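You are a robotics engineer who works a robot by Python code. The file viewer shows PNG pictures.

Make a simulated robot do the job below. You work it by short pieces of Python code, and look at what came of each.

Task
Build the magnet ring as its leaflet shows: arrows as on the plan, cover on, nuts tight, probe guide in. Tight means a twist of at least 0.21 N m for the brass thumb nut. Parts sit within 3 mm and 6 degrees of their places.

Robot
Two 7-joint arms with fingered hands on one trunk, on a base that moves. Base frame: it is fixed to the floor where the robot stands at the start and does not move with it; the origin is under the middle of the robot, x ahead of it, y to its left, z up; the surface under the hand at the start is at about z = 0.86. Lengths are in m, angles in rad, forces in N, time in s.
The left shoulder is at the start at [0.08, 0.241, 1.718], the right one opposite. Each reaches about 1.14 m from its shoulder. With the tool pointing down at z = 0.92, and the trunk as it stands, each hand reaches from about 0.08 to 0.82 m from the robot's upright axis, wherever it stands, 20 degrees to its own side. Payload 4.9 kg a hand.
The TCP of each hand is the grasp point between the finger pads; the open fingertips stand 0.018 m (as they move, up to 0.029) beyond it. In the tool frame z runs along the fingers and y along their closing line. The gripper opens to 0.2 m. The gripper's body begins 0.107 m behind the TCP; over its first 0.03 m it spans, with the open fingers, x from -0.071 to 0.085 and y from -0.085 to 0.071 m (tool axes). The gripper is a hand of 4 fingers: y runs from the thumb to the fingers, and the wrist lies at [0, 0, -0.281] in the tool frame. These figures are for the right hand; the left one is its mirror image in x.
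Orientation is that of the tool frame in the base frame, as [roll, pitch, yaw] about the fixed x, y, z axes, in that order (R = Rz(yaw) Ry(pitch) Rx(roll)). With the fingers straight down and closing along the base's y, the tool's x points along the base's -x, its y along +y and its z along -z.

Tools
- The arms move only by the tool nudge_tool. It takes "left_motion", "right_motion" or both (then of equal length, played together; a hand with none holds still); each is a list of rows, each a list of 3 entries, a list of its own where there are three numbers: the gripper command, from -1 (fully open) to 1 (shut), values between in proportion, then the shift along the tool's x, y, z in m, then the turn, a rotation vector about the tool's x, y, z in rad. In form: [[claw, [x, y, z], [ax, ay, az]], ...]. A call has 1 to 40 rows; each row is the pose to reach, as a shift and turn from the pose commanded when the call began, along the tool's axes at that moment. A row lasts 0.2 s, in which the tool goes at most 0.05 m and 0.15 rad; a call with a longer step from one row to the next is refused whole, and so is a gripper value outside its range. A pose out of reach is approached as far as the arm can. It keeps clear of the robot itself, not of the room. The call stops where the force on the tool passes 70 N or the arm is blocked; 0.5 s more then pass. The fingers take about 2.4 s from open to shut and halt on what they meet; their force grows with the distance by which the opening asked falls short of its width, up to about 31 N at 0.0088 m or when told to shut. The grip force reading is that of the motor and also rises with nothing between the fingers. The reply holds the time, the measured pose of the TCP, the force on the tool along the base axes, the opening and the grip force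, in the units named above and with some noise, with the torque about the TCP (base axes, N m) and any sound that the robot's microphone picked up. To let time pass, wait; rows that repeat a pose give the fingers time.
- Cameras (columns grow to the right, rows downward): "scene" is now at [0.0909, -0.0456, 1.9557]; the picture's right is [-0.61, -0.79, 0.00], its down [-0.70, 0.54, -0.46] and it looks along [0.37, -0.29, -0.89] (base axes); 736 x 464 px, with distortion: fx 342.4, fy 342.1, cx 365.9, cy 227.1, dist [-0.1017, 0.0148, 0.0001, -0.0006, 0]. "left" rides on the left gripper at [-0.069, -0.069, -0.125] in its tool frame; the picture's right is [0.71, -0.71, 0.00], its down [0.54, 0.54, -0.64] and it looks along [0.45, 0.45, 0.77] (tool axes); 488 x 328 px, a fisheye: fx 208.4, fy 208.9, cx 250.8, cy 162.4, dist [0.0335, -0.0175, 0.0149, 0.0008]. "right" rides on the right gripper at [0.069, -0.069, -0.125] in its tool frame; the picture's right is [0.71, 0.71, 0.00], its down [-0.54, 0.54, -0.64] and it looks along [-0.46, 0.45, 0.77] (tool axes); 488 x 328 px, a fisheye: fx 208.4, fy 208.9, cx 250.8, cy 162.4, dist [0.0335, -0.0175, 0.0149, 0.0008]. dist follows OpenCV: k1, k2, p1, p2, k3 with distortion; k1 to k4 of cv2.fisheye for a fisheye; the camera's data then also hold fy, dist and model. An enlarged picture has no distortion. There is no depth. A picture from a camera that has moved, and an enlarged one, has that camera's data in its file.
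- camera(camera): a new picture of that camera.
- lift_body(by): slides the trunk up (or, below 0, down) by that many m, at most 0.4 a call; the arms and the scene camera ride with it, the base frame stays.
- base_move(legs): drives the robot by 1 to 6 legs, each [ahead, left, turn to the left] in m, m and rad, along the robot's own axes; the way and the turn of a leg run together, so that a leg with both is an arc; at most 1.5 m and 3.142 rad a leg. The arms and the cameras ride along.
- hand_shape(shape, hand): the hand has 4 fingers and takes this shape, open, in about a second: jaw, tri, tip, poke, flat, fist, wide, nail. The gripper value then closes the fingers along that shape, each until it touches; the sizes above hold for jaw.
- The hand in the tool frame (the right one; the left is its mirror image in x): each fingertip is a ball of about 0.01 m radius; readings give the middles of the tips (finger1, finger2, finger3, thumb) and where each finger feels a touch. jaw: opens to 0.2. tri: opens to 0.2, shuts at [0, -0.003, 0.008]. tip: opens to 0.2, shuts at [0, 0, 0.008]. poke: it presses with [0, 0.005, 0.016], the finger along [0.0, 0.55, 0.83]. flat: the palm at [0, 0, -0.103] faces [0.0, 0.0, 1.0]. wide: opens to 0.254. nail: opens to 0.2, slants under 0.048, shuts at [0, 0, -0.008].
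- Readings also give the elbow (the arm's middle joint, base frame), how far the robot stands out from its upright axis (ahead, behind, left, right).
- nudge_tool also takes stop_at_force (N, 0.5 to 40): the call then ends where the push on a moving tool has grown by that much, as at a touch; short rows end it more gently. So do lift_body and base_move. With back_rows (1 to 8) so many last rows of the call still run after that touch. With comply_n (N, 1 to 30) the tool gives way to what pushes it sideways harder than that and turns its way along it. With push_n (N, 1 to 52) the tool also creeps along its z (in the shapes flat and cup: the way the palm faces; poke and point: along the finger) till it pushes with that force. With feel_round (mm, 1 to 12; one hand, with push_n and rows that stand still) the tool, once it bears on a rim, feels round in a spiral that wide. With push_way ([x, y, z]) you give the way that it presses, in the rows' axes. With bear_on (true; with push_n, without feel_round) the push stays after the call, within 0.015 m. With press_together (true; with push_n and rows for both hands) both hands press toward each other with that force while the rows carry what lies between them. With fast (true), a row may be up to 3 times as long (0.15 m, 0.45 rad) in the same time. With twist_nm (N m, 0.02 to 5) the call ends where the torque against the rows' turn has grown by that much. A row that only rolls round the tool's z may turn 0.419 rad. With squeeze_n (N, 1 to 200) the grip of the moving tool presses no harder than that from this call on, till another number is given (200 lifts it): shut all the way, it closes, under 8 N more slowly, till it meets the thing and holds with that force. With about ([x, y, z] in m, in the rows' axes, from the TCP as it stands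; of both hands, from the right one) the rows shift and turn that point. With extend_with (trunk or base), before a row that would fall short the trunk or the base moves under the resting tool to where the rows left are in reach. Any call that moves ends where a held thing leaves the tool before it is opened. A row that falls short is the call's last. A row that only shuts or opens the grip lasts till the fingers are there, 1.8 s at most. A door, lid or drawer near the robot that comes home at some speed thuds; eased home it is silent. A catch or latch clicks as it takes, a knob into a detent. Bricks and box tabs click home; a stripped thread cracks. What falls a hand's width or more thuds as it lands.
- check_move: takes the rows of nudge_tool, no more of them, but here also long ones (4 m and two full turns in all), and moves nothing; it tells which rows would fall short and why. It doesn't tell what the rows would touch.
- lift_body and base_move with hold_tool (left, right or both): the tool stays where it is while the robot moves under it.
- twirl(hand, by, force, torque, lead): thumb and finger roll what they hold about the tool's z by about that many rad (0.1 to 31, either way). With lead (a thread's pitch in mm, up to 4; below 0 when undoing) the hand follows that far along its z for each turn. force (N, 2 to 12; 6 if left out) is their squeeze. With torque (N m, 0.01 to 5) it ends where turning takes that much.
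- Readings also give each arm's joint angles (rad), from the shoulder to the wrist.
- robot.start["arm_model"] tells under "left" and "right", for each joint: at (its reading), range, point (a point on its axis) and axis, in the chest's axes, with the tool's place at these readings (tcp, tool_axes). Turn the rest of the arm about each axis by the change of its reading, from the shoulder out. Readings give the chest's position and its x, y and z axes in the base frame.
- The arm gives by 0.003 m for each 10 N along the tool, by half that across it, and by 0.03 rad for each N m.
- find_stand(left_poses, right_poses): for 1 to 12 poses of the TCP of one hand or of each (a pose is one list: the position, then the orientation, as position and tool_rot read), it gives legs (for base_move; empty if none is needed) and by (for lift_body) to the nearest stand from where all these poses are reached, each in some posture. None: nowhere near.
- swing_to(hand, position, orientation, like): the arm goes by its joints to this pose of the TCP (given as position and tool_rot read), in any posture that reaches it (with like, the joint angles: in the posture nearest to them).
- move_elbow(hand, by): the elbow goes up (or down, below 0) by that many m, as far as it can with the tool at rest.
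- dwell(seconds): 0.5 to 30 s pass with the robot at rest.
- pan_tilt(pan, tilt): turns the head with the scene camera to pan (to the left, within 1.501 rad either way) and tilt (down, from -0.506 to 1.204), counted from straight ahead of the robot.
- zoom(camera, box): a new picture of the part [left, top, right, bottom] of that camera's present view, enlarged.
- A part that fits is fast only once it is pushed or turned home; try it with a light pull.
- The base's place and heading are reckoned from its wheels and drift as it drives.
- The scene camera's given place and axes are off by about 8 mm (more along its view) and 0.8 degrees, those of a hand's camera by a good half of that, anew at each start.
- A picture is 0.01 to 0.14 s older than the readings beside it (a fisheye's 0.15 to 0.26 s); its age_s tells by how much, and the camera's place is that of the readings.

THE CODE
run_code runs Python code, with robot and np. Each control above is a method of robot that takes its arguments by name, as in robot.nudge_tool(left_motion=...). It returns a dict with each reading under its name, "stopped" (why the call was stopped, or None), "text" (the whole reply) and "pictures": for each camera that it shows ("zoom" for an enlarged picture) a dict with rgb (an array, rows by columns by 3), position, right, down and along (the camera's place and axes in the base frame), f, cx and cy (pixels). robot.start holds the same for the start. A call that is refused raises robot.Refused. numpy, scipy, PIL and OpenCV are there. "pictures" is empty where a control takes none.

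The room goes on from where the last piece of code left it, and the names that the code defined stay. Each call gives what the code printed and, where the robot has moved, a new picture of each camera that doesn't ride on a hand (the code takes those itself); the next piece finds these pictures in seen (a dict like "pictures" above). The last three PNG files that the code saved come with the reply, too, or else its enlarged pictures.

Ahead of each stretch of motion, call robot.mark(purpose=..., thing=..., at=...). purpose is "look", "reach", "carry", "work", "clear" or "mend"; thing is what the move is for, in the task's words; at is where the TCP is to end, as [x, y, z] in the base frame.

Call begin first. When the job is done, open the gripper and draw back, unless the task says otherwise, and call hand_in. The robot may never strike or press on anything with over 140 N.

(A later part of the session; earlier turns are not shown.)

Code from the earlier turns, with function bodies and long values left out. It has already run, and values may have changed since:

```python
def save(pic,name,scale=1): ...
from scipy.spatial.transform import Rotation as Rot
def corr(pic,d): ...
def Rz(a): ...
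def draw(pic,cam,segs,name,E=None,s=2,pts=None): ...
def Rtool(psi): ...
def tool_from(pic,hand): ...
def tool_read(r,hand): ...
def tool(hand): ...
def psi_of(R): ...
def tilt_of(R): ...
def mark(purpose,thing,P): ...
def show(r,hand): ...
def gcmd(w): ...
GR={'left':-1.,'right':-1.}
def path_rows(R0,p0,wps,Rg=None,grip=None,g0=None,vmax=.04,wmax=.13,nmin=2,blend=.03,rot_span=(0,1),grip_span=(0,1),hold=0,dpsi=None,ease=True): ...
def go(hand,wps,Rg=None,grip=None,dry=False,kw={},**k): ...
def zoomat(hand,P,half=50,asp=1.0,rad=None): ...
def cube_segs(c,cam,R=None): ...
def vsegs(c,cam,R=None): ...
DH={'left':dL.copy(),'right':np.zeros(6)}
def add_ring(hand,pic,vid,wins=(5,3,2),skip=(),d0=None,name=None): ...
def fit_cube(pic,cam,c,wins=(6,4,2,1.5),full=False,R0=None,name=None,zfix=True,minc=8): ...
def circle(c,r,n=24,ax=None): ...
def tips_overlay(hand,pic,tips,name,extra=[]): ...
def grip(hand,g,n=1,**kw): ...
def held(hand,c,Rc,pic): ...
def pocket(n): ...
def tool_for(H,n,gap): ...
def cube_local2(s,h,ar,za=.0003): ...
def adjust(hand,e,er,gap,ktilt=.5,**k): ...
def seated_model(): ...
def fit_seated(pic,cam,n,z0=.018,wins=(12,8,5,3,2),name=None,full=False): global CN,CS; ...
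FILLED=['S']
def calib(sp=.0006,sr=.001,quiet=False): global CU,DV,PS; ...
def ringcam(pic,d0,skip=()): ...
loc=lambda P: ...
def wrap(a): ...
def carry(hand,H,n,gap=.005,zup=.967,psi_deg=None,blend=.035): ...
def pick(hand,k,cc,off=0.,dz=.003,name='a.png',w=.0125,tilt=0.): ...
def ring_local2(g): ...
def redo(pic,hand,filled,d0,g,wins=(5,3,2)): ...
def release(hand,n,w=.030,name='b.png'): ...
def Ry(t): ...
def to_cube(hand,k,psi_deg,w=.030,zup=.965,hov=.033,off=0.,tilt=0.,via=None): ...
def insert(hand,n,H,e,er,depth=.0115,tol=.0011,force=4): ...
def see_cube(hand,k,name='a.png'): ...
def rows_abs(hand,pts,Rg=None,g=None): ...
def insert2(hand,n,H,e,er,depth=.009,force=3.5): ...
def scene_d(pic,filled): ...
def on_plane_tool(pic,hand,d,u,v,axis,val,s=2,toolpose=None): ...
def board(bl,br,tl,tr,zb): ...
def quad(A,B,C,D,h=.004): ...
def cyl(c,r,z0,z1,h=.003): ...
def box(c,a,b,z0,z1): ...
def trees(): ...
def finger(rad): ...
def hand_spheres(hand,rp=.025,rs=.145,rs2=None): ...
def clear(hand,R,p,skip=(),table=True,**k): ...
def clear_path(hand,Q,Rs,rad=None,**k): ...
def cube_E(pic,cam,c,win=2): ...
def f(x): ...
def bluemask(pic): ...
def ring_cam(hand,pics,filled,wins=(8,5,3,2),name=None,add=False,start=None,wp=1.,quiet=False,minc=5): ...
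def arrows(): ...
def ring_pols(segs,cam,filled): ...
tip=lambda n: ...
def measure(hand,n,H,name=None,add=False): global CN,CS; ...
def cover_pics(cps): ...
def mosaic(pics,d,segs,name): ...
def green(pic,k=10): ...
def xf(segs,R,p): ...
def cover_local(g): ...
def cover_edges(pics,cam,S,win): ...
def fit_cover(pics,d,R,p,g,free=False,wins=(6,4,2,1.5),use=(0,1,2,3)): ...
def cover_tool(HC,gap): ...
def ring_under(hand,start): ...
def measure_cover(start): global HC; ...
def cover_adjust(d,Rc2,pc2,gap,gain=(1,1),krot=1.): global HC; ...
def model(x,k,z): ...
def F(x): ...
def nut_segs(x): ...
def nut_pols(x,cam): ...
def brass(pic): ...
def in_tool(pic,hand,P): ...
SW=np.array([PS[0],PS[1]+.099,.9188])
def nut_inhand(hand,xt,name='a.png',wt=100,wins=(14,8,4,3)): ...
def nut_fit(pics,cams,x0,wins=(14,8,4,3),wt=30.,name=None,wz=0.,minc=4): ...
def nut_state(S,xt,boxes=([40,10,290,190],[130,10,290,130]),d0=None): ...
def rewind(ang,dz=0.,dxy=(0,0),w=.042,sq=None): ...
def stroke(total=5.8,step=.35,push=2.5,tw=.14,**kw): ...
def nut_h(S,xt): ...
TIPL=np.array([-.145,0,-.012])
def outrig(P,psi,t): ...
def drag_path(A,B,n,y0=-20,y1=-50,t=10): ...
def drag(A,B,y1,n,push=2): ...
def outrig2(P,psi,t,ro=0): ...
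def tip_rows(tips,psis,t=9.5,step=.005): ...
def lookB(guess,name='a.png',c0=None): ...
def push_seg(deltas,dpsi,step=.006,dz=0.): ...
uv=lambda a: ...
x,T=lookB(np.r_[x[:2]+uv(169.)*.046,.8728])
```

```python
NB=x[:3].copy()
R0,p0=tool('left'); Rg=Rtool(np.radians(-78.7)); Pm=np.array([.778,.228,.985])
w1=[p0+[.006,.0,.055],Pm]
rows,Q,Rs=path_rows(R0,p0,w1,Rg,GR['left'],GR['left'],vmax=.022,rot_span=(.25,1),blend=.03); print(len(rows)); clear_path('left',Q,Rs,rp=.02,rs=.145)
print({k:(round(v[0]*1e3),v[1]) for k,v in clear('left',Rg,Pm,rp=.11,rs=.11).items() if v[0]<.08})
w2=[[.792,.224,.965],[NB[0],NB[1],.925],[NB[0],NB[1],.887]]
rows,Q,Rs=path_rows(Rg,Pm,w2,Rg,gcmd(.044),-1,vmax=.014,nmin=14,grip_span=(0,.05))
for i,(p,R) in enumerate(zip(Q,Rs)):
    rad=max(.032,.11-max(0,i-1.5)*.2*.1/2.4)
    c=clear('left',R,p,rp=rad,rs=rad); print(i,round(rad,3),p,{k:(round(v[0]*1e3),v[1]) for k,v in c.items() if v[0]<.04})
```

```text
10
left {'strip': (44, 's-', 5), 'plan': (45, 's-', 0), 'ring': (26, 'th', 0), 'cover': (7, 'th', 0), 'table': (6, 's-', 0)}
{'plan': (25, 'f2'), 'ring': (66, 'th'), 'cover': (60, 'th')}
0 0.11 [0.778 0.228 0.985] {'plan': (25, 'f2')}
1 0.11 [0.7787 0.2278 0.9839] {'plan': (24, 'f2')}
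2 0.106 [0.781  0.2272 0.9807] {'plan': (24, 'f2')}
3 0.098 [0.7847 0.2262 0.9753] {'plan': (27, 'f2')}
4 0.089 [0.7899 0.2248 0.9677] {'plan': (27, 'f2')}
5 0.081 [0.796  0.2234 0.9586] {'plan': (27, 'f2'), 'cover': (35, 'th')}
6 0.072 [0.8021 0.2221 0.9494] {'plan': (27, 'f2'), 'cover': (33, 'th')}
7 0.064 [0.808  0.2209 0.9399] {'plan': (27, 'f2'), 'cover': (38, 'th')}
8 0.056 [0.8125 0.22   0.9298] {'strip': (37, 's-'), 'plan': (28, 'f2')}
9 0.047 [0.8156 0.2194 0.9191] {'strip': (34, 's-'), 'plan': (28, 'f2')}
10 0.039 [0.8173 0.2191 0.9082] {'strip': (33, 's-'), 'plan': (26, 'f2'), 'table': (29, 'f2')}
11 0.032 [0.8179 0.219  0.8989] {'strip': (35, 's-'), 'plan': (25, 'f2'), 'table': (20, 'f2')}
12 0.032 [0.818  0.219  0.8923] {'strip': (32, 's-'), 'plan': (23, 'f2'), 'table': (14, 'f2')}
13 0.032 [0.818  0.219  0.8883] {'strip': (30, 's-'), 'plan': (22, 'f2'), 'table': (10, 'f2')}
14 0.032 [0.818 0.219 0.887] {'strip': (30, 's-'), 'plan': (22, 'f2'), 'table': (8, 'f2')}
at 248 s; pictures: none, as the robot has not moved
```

```python
mark('reach','second brass thumb nut',[NB[0],NB[1],.878])
r=go('left',w1,Rg,vmax=.022,rot_span=(.25,1),blend=.03)
r=robot.hand_shape(shape='jaw',hand='left'); GR['left']=-1
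zs=robot.zoom(camera='scene',box=[292,200,384,302])['pictures']['zoom']; save(zs,'b.png',1)
z=zoomat('left',NB,rad=.04); x=nut_fit([z],[corr(z,DH['left'])],[*NB,np.radians(26.3),0,0],wt=300,wz=1e4,wins=(25,14,8,4,3))
print((x[:3]-NB)*1e3)
if np.linalg.norm(x[:2]-NB[:2])<.004:
    NB[:2]=(NB[:2]+x[:2])/2; w2=[[.792,.224,.965],[NB[0],NB[1],.925],[NB[0],NB[1],.887]]
    r=go('left',w2,Rg,gcmd(.044),vmax=.014,nmin=14,grip_span=(0,.05),hold=2)
    xt,x,z=nut_inhand('left',np.array([0,0,.014,np.radians(15)]),wt=300,wins=(25,14,8,4,3))
```

```text
t 250.5 stopped: None | p [0.7782 0.2265 0.985 ] psi -78.76 F [-0.3816 -0.659  -0.4   ] M [0.024  0.0179 0.03  ] w 0.019 gf 0.0
    left_fingertips: [[-0.1467, 0.0002, -0.0126], [0.0005, 0.0183, 0.0077], [0.1461, 0.0001, -0.0131], [0.0002, -0.0201, 0.0082]]
    left_joint angles: [-0.051, 0.23, -0.077, 1.381, 0.01, -1.602, 0.326]
    left joints allow a turn about the tool's z of: [3.491, -2.793]
    cam-tcp [0.7769 0.2272 0.9847] psi -78.78 tilt [ 0.0051 -0.0059 -0.    ] rows 10
nut top [0.8187 0.2196 0.8729] corner 26.9 tilt [-0.07    0.0111] n 121 med 0.38
[0.6903 0.6118 0.0463]
t 255.0 stopped: None | p [0.8206 0.2194 0.8878] psi -78.87 F [ 0.2176 -0.9605  0.6   ] M [0.016 0.012 0.01 ] w 0.0432 gf 0.1
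    left_fingertips: [[-0.032, -0.0005, 0.0079], [0.0, 0.0324, 0.0085], [0.0313, -0.001, 0.0081], [0.0004, -0.0314, 0.0085]]
    left_joint angles: [-0.073, 0.407, -0.077, 0.883, 0.026, -1.286, 0.337]
    left joints allow a turn about the tool's z of: [3.491, -2.793]
    cam-tcp [0.8192 0.2187 0.8872] psi -78.82 tilt [ 0.0025  0.0001 -0.    ] rows 16
nut top [0.819  0.2184 0.874 ] corner 27.1 tilt [0.0961 0.0649] n 123 med 0.35
in tool [-0.27   -0.3167 13.1733] corner 14.1
at 255 s; pictures: scene, b.png, a.png
```

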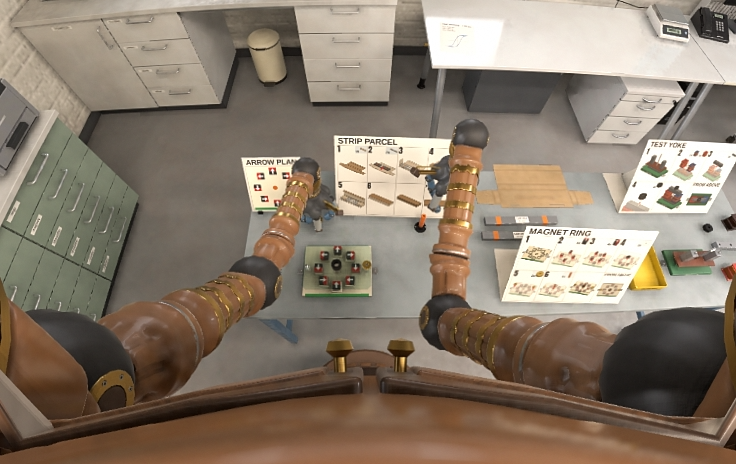

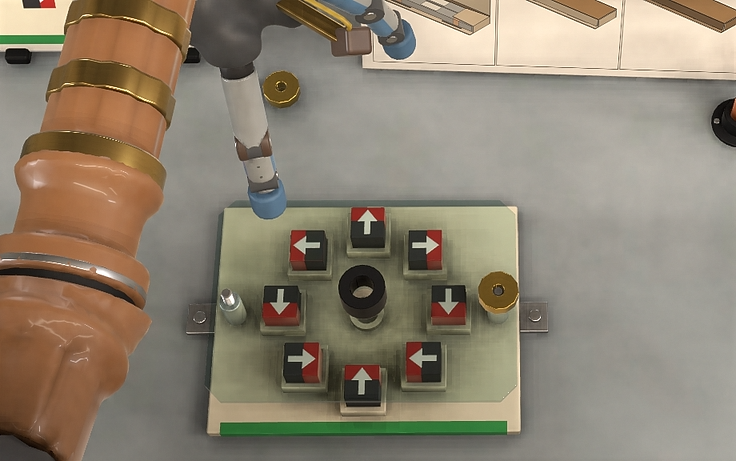

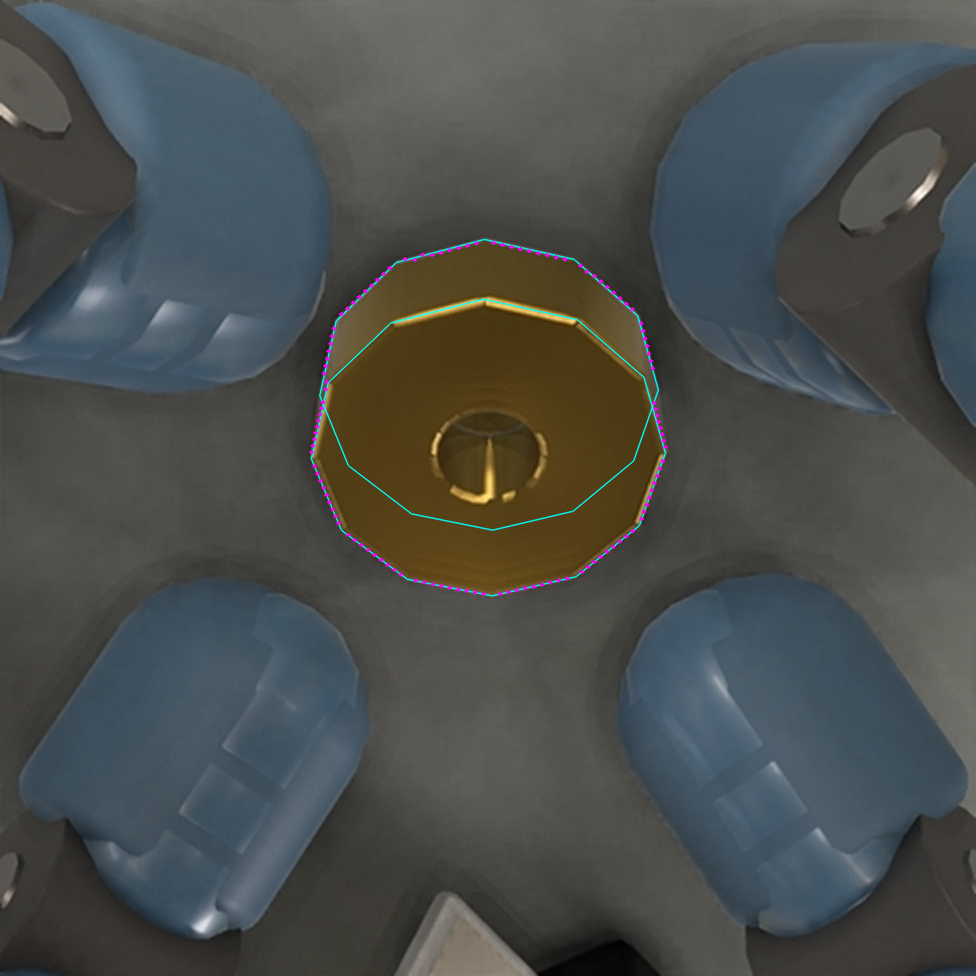

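```python
g=GR['left']; sh=[-.0004,-.0004,.0072]
rows=[[g,[-.0002,-.0002,.003],[0,0,0]],[g,[-.0004,-.0004,.006],[0,0,0]],[g,sh,[0,0,0]],[1.,sh,[0,0,0]],[1.,sh,[0,0,0]]]
r=robot.nudge_tool(left_motion=rows,squeeze_n=8); GR['left']=1.; show(r,'left')
xt,x,z=nut_inhand('left',np.array([.0006,.0006,.006,np.radians(14)]),wt=60)
R0,p0=tool('left')
for psi in (50,60,70,80):
    rows=[[1.,list(R0.T@(SW+[0,0,.045]-p0)),list(Rot.from_matrix(R0.T@Rtool(np.radians(psi))).as_rotvec())]]
    print(psi,robot.check_move(left_motion=rows)['text'].split('\n')[0])
```

```text
t 257.1 stopped: None | p [0.8193 0.2181 0.8806] psi -78.87 F [ 0.7176 -0.9618  0.2   ] M [ 0.014 -0.002 -0.02 ] w 0.0254 gf 7.6
    left_fingertips: [[-0.0227, -0.0004, 0.008], [0.0004, 0.0223, 0.0084], [0.0221, 0.0001, 0.0085], [-0.0005, -0.0231, 0.0083]]
    left_touch: [[-0.0148, 0.0005, 0.0079], [0.0003, 0.0145, 0.009], [0.0152, -0.0004, 0.0075], [-0.0001, -0.0161, 0.0086]]
    left_joint angles: [-0.075, 0.415, -0.077, 0.852, 0.028, -1.264, 0.339]
    left joints allow a turn about the tool's z of: [3.491, -2.793]
nut top [0.8182 0.2198 0.873 ] corner 27.6 tilt [0.3943 0.537 ] n 37 med 0.23
in tool [0.9476 0.2652 6.4322] corner 13.6
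50 every row is in reach
60 every row is in reach
70 every row is in reach
80 every row is in reach
at 257 s; pictures: scene, a.png
```

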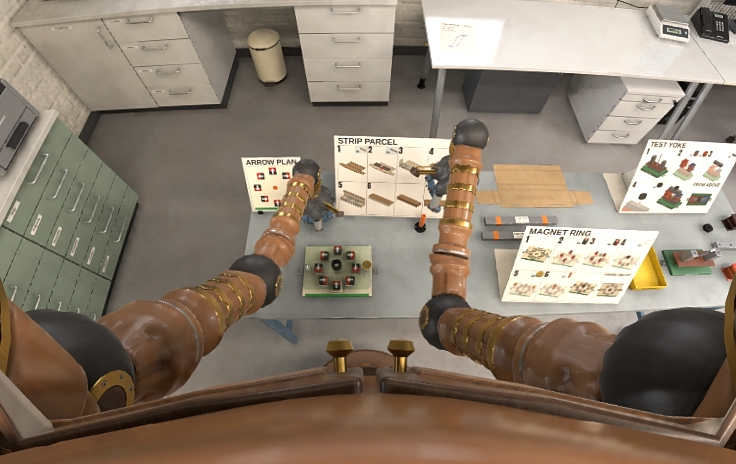

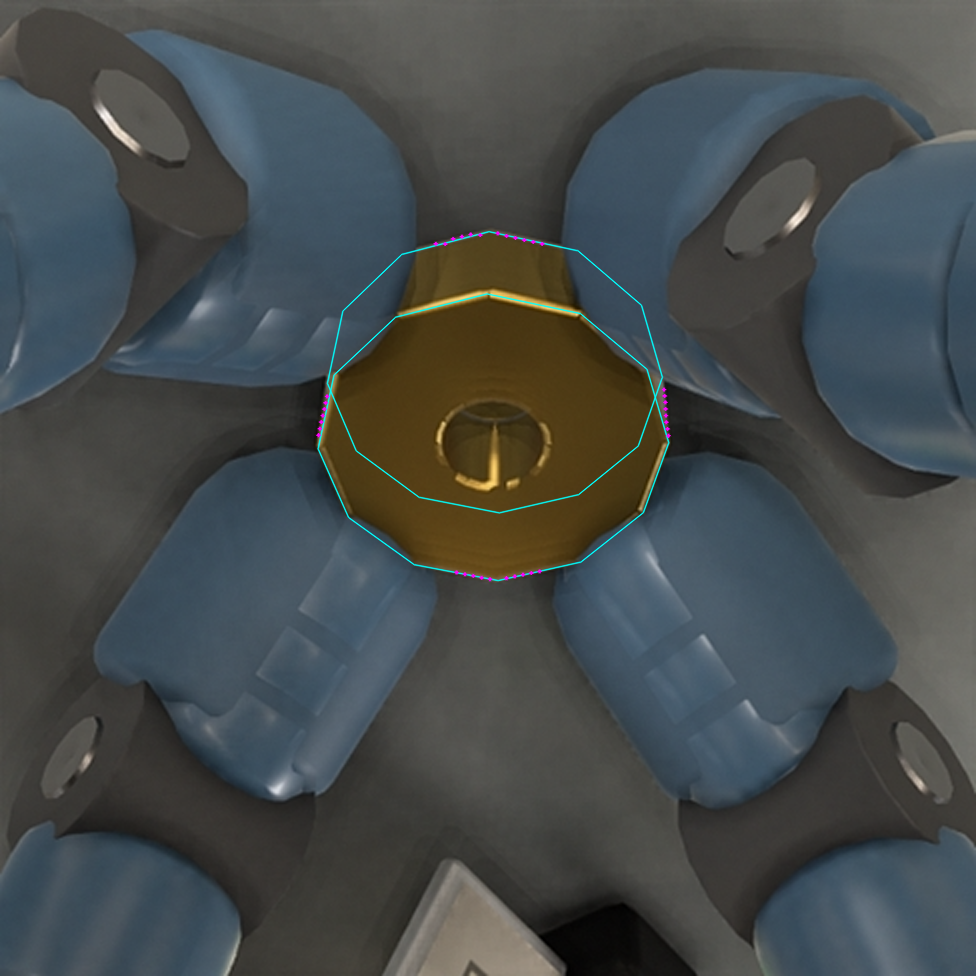

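```python
mark('carry','second brass thumb nut',SW+[0,0,.013])
Rg=Rtool(np.radians(69)); tgt=SW+[0,0,.045]-Rg@np.array([.0006,.0004,0])
R0,p0=tool('left'); wps=[[p0[0]-.003,p0[1],.975],tgt]
kw=dict(vmax=.03,blend=.055,rot_span=(.15,1),wmax=.148)
Q,Rs=go('left',wps,Rg,dry=True,**kw); clear_path('left',Q,Rs,rp=.023,rs=.023)
ok=min(v[0] for R,p in zip(Rs,Q) for k,v in clear('left',R,p,rp=.023,rs=.023).items() if k!='table')>.015
if ok:
    r=go('left',wps,Rg,hold=3,**kw)
    xt,x,zW=nut_inhand('left',xt,wt=60)
    save(robot.camera(camera='left')['pictures']['left'],'l.png',2)
```

```text
26 every row is in reach
left fingertips at the last pose, as now bent (base frame): [[0.666, -0.17, 0.956], [0.635, -0.164, 0.957], [0.629, -0.194, 0.957], [0.66, -0.201, 0.956]]
left {'strip': (30, 's-', 0), 'plan': (23, 'f2', 0), 'ring': (27, 'f2', 22), 'cover': (37, 'th', 26), 'table': (1, 's-', 0)}
t 263.2 stopped: None | p [0.6273 0.242  0.965 ] psi 68.56 F [ 0.3372 -1.1208  0.9   ] M [ 0.0039 -0.022   0.01  ] w 0.0261 gf 8.1
    left_fingertips: [[-0.0231, 0.0008, 0.0085], [0.0004, 0.0223, 0.0084], [0.0221, 0.0001, 0.0085], [0.0001, -0.0223, 0.0083]]
    left_touch: [[-0.015, -0.0003, 0.0088], [-0.0004, 0.0157, 0.0078], [0.0151, -0.0003, 0.0076], [-0.0012, -0.0146, 0.0084]]
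    left_joint angles: [-0.199, -0.106, 0.079, 1.724, 0.012, -1.62, 2.894]
    left joints allow a turn about the tool's z of: [5.934, 0.0]
    cam-tcp [0.626  0.2423 0.9651] psi 68.66 tilt [-0.0031  0.007  -0.    ] rows 29
nut top [0.6247 0.2413 0.9578] corner 24.7 tilt [ 0.1476 -0.7323] n 44 med 0.42
in tool [1.355  0.7563 7.3629] corner 13.9
at 263 s; pictures: scene, a.png, l.png
```

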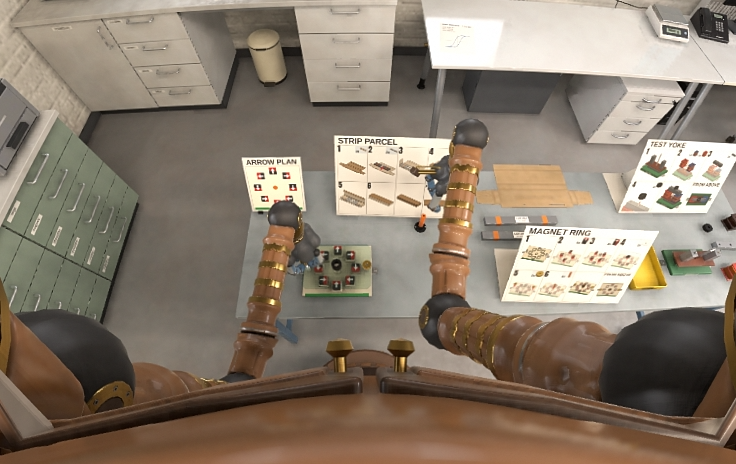

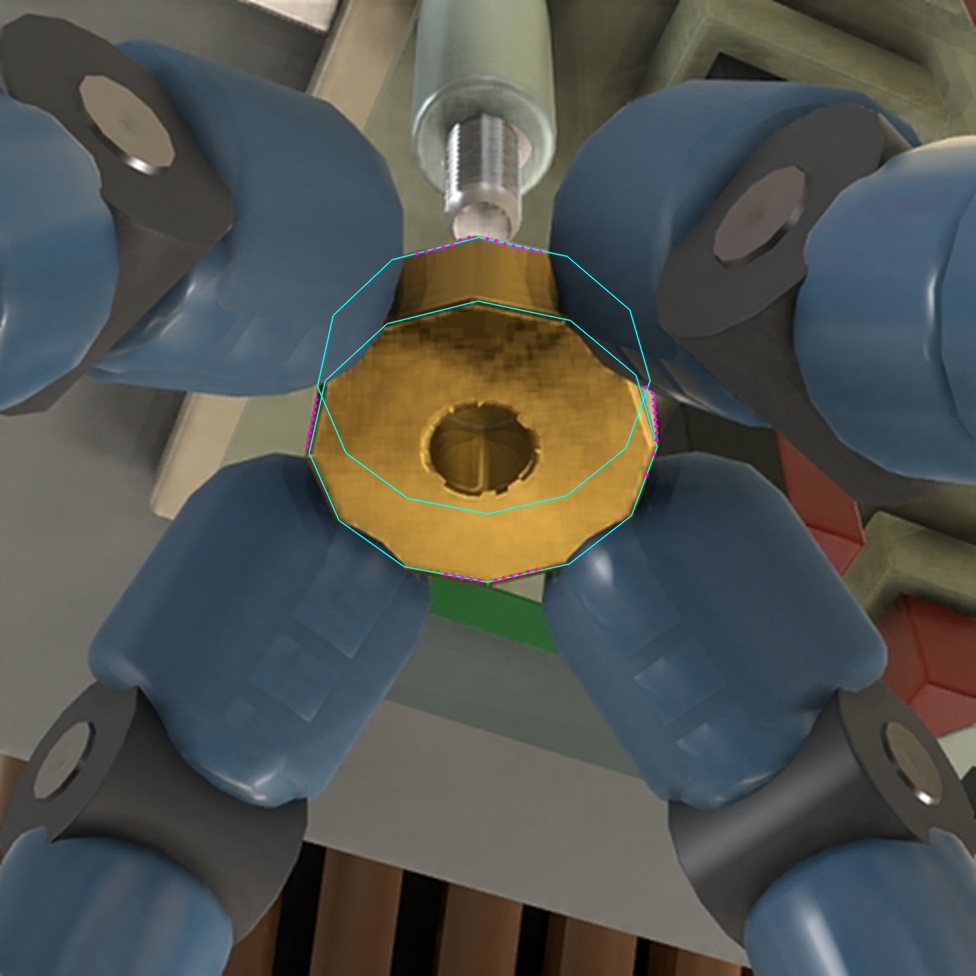

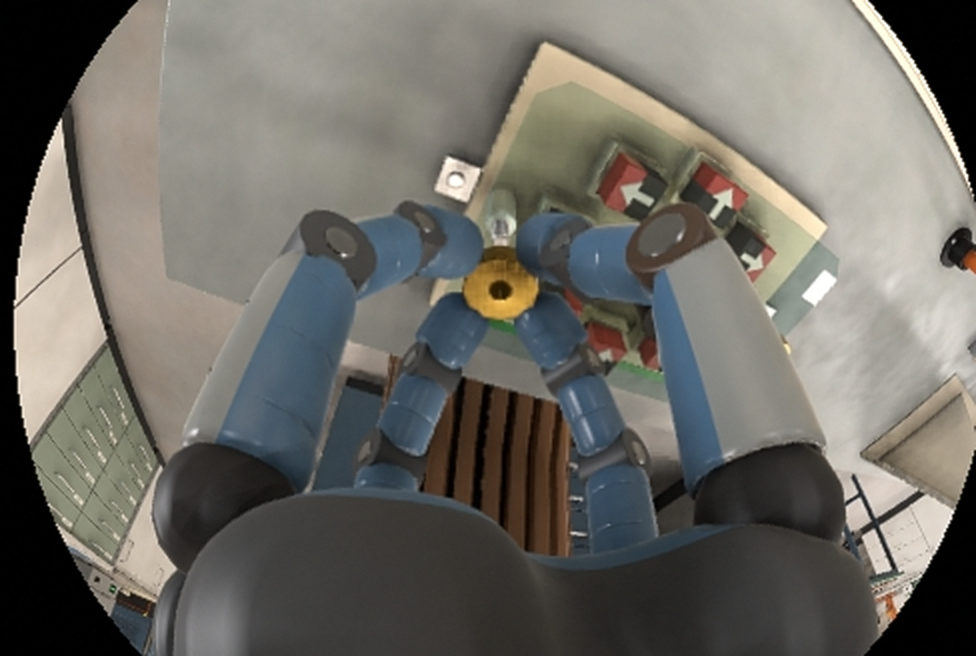

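```python
BW=([200,10,430,200],[205,10,370,130])
pics=[robot.zoom(camera='left',box=b)['pictures']['zoom'] for b in BW]
d=ring_cam('left',pics,FILLED,name='b.png')
x=nut_fit([zW],[corr(zW,d)],x,wt=60); print('stud-nut',(SW-x[:3])*1e3)
# the same with the nut's depth taken from the grasp (top at tool z 6.2 mm)
R,p=tool_from(zW,'left'); cam=corr(zW,d); k=(.125+.0062)/(.125+xt[2]); P=cam[1]+k*(x[:3]-cam[1]); print('stud-nut',(SW-P)*1e3)
zS=zoomat('left',SW+[0,0,.005],rad=.022)
segs=circle(SW,.003)+circle(SW-[0,0,.002],.004)+circle(SW-[0,0,.0165],.008)+circle(SW-[0,0,.0165],.004)
draw(zS,corr(zS,d),segs,'a.png')
```

```text
ring [(238, 261), (169, 177)] med 0.17 d-d0 [ 0.2992 -1.1141  0.0225 -2.382   0.2585  1.9361]
nut top [0.6255 0.2413 0.9577] corner 24.9 tilt [ 0.129  -1.4991] n 44 med 0.36
stud-nut [ -0.5743   0.0115 -38.9123]
stud-nut [ -1.3571  -0.319  -40.0772]
at 263 s; pictures: b.png, a.png
```

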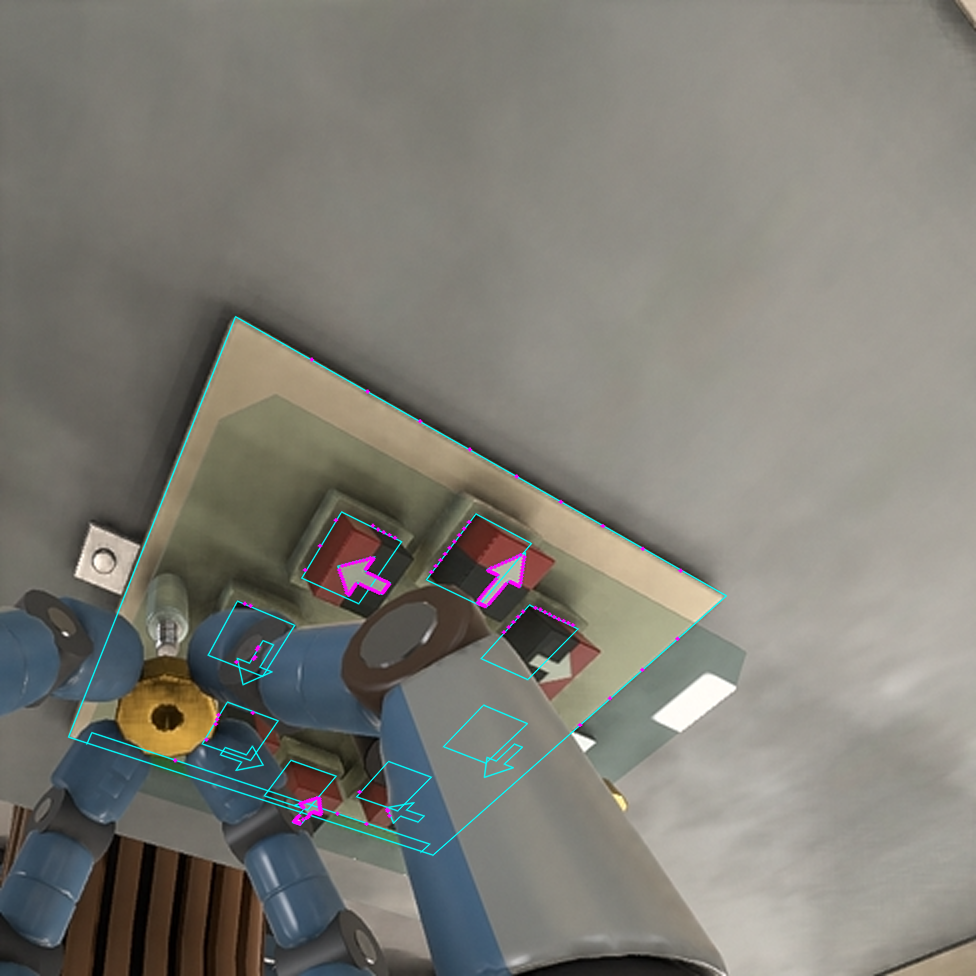

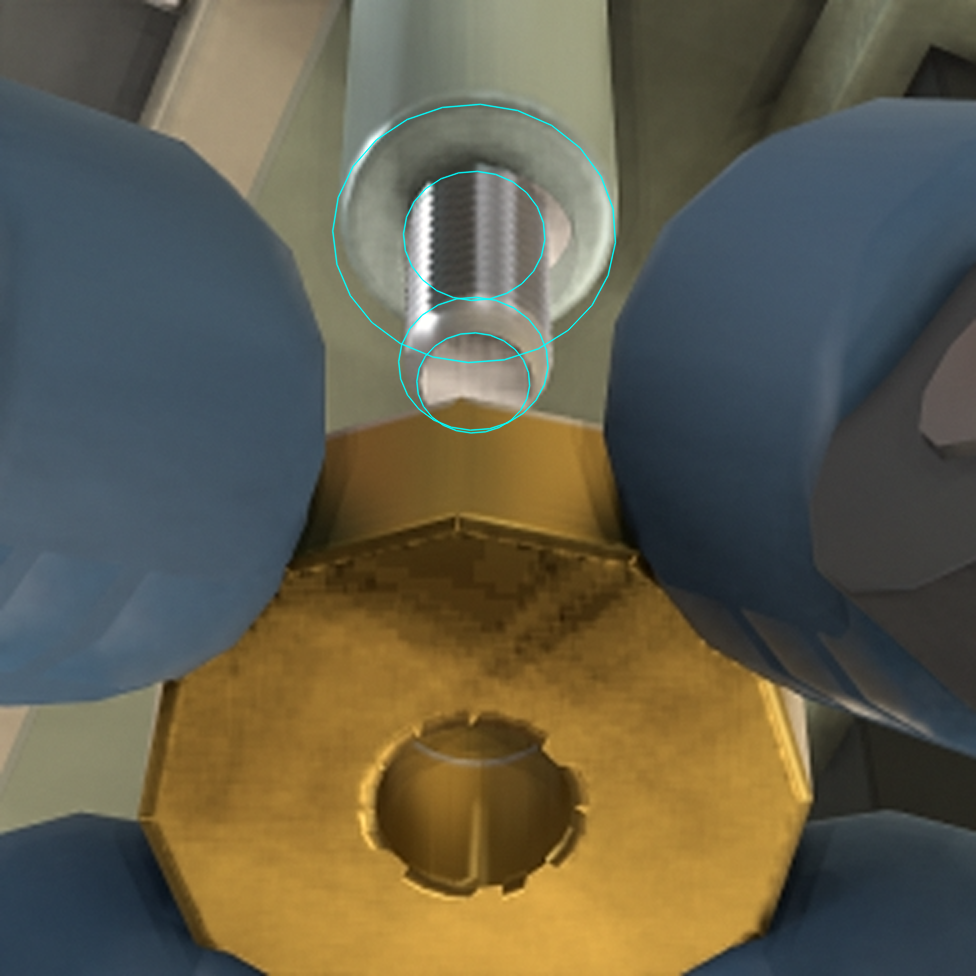

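```python
R0,p0=tool('left'); off=np.array([-.0009,-.0004,0])
zs=[.004,.009,.014,.019,.023,.026,.028,.030,.0315,.033,.0345]
rows=[[1.,[float(a) for a in R0.T@(off*min(1,(k+1)/2)-[0,0,z])],[0,0,0]] for k,z in enumerate(zs)]
r=robot.nudge_tool(left_motion=rows,stop_at_force=3); show(r,'left')
def nut_h(S,xt,boxes):
    xt2,x=nut_state(S,xt,boxes); R,p=tool('left'); c=p+R@np.array([-.069,-.069,-.125]); dr=x[:3]-c
    k=((S-c)[:2]@dr[:2])/(dr[:2]@dr[:2]); print('top over stud tip %.2f mm; in tool z %.2f'%(((c+k*dr)[2]-S[2])*1e3,(-.125+k*(xt2[2]+.125))*1e3)); return xt2,x
xt2,x=nut_h(SW,xt,BW)
```

```text
t 266.1 stopped: stopped in row 11 (left hand): the force on the tool changed by as much as was asked; the commanded pose now lies on the row's line, as far along as the tool got | p [0.6249 0.2408 0.9309] psi 69.08 F [ 0.0382 -0.7201 -0.1   ] M [-0.042   0.0061  0.02  ] w 0.0264 gf 7.9
    left_fingertips: [[-0.0219, 0.0008, 0.0086], [0.0, 0.022, 0.008], [0.0221, 0.0001, 0.0085], [-0.0006, -0.0229, 0.0081]]
    left_touch: [[-0.0145, 0.0, 0.0084], [-0.0003, 0.0152, 0.0086], [0.0153, -0.0013, 0.0079], [0.0001, -0.015, 0.0079]]
    left_joint angles: [-0.195, -0.101, 0.075, 1.637, 0.012, -1.539, 2.902]
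    left joints allow a turn about the tool's z of: [5.934, 0.0]
    stopped in row 11 (left hand): the force on the tool changed by as much as was asked; the commanded pose now lies on the row's line, as far along as the tool got
nut top [0.6238 0.2399 0.9232] corner 23.9 tilt [-0.1773 -0.2531] n 45 med 0.33
in tool [1.51   0.4993 7.2685] corner 15.1
ring [(163, 173), (107, 114)] med 0.20 d-d0 [-0.7223 -0.4094 -0.8849 -2.7761  1.5901 -0.3026]
nut top [0.6242 0.2406 0.9241] corner 24.1 tilt [-0.2282 -0.6028] n 45 med 0.34
stud-nut [ 0.7611  0.6915 -5.2511]
top over stud tip 6.54 mm; in tool z 5.97
at 266 s; pictures: scene, a.png, b.png
```

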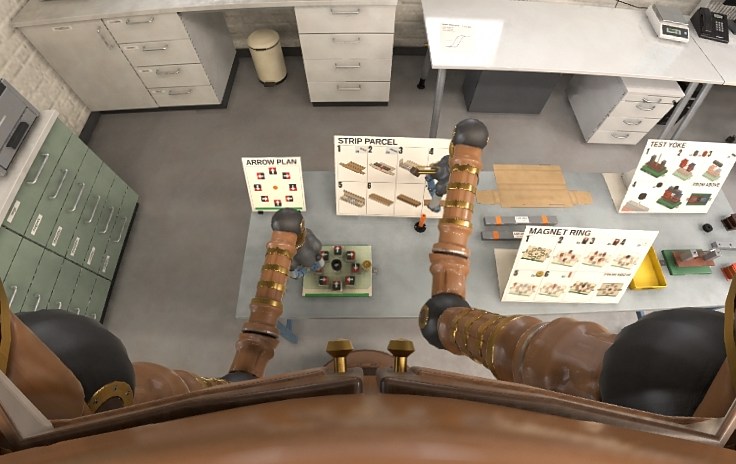

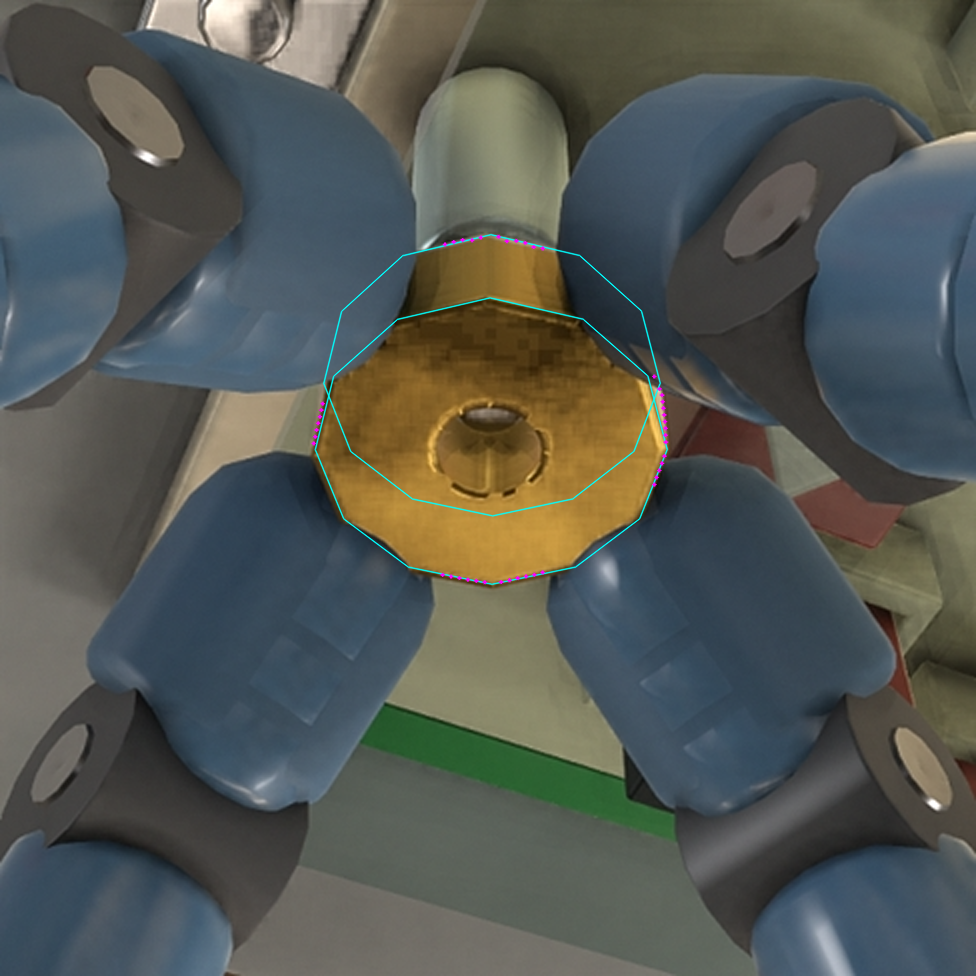

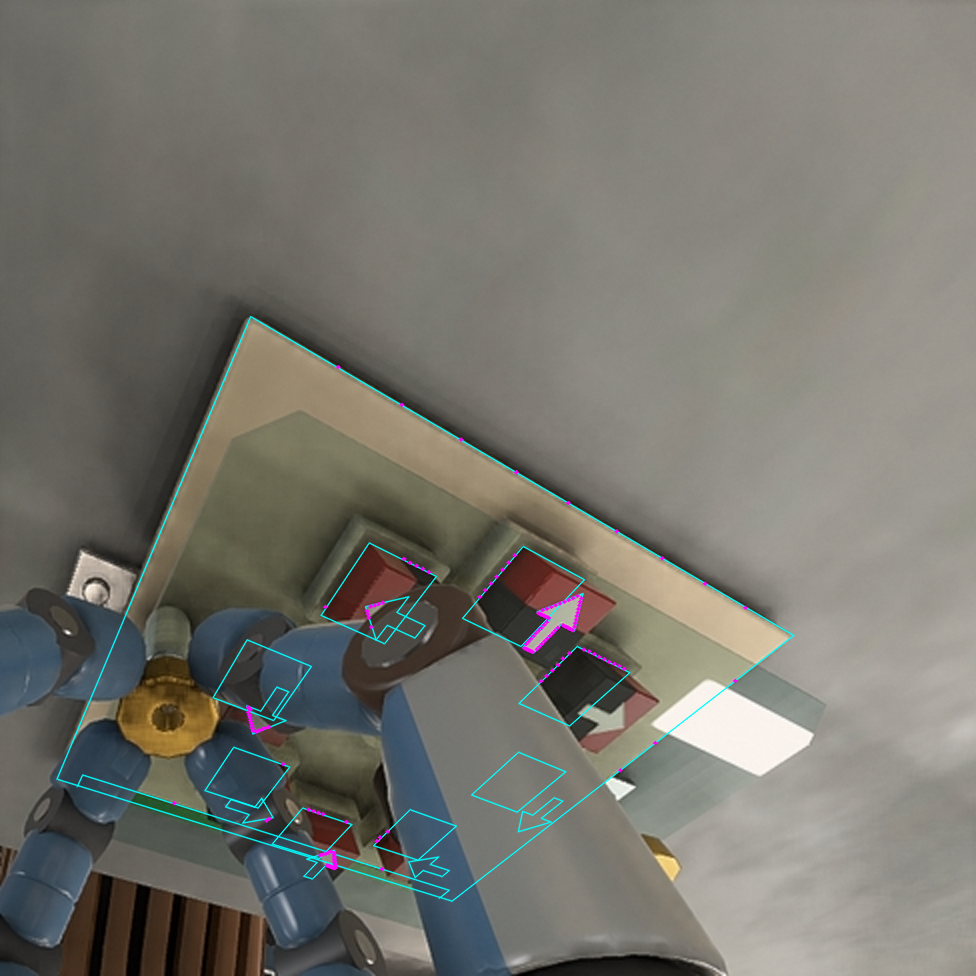

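```python
mark('work','second brass thumb nut',SW+[0,0,.009])
r=stroke(push=3)
if not r['stopped']:
    xt2,x,z=nut_inhand('left',xt2,wt=60)
```

```text
t 271.5 stopped: None | p [0.6262 0.2414 0.9304] psi 96.35 F [-0.5012 -0.4987  2.3   ] M [ 0.0319 -0.0261  0.03  ] w 0.0269 gf 8.4
    left_fingertips: [[-0.0219, 0.0008, 0.0086], [0.0, 0.022, 0.008], [0.0214, 0.0006, 0.0072], [-0.0003, -0.022, 0.0084]]
    left_touch: [[-0.0148, 0.0008, 0.0081], [0.0004, 0.0144, 0.0088], [0.0151, -0.0013, 0.0076], [-0.0007, -0.0151, 0.008]]
    left_joint angles: [-0.469, -0.108, 0.316, 1.634, 0.035, -1.531, -2.873]
    left joints allow a turn about the tool's z of: [0.175, -5.934]
nut top [0.6235 0.2396 0.9223] corner 24.9 tilt [-0.4817  1.2127] n 51 med 0.27
in tool [1.9596 0.8523 7.3597] corner 11.5
at 271 s; pictures: scene, a.png
```

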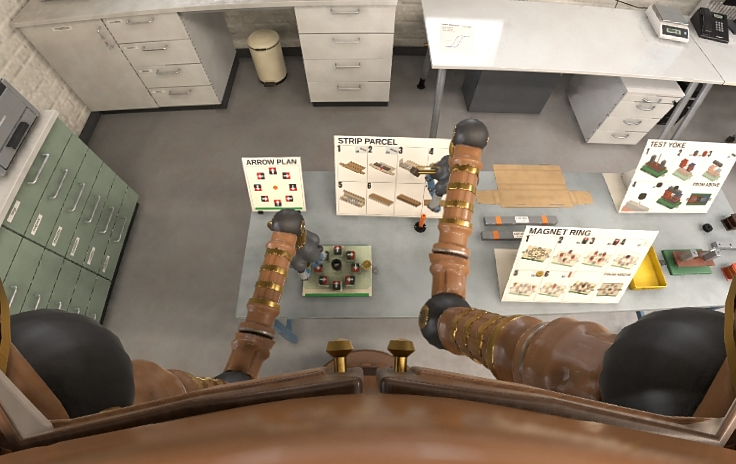

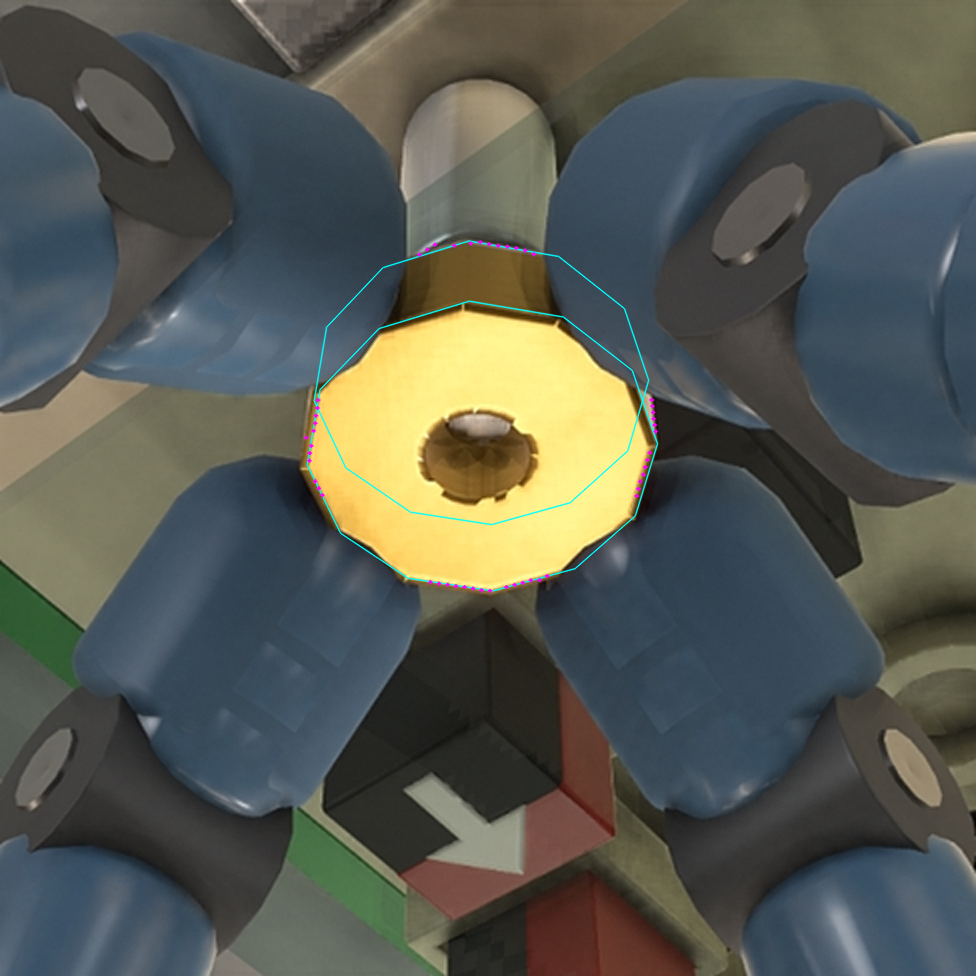

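```python
r=rewind(5.8,dz=-.0019)
xt2,x=nut_h(SW,np.array([.001,.0005,.007,np.radians(13)]),BW)
r=stroke(push=2.5)
if not r['stopped']:
    r=rewind(5.8,dz=-.0019)
    xt2,x=nut_h(SW,xt2,BW)
```

```text
t 277.5 stopped: None | p [0.6267 0.2409 0.9308] psi 68.96 F [0.3015 0.5992 0.2   ] M [ 0.0299 -0.0401  0.03  ] w 0.0242 gf 5.8
    left_fingertips: [[-0.0216, 0.0, 0.008], [0.0, 0.022, 0.008], [0.0214, 0.0006, 0.0072], [0.0001, -0.0206, 0.008]]
    left_touch: [[-0.0142, -0.0014, 0.0088], [-0.0016, 0.0155, 0.0083], [0.0133, 0.0013, 0.007], [0.0016, -0.0142, 0.0077]]
    left_joint angles: [-0.065, -0.103, -0.04, 1.637, 0.002, -1.532, 2.882]
    left joints allow a turn about the tool's z of: [5.934, 0.0]
nut top [0.6243 0.2403 0.9232] corner 25.0 tilt [-0.5747 -0.4278] n 50 med 0.32
in tool [1.0287 0.7964 7.5334] corner 13.8
ring [(171, 181), (113, 119)] med 0.18 d-d0 [-0.5042 -0.4202  0.1365 -1.8714  0.832   0.1603]
nut top [0.6242 0.2407 0.9232] corner 25.2 tilt [-0.7111 -0.7559] n 50 med 0.31
stud-nut [ 0.735   0.6086 -4.371 ]
top over stud tip 5.59 mm; in tool z 6.31
t 282.9 stopped: None | p [0.6264 0.2413 0.9303] psi 96.46 F [ 0.4975 -1.0012  1.9   ] M [ 0.0239 -0.0321  0.07  ] w 0.0225 gf 8.0
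    left_fingertips: [[-0.0213, 0.0007, 0.0088], [-0.0007, 0.0217, 0.0085], [0.0227, -0.0006, 0.008], [0.0001, -0.0206, 0.008]]
    left_touch: [[-0.0143, -0.0009, 0.0091], [-0.0011, 0.0144, 0.0087], [0.0146, 0.0012, 0.0076], [0.001, -0.0139, 0.0082]]
    left_joint angles: [-0.356, -0.105, 0.218, 1.632, 0.026, -1.529, -2.885]
    left joints allow a turn about the tool's z of: [0.0, -5.934]
t 289.4 stopped: None | p [0.6267 0.2415 0.9304] psi 68.90 F [1.3002 0.0967 0.6   ] M [ 0.0079 -0.044  -0.04  ] w 0.0251 gf 6.3
    left_fingertips: [[-0.021, 0.0, 0.0078], [-0.0002, 0.0218, 0.0077], [0.0227, -0.0006, 0.008], [0.0, -0.0217, 0.0074]]
    left_touch: [[-0.014, 0.0002, 0.008], [0.0012, 0.0138, 0.0086], [0.0152, -0.0013, 0.0078], [-0.0012, -0.0147, 0.0083]]
    left_joint angles: [0.016, -0.103, -0.11, 1.635, -0.003, -1.529, 2.871]
    left joints allow a turn about the tool's z of: [5.934, -0.175]
nut top [0.6245 0.24   0.9214] corner 20.9 tilt [-0.6754 -0.1816] n 40 med 0.37
in tool [2.3866 1.4209 7.8996] corner 18.0
ring [(158, 176), (101, 108)] med 0.19 d-d0 [-0.6965 -0.1754  0.8909 -2.7959  0.5239 -0.6293]
nut top [0.6236 0.2403 0.921 ] corner 21.0 tilt [-0.6582 -0.2199] n 41 med 0.45
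stud-nut [ 1.3203  1.0204 -2.2393]
top over stud tip 4.36 mm; in tool z 5.77
at 289 s; pictures: scene, a.png, b.png
```

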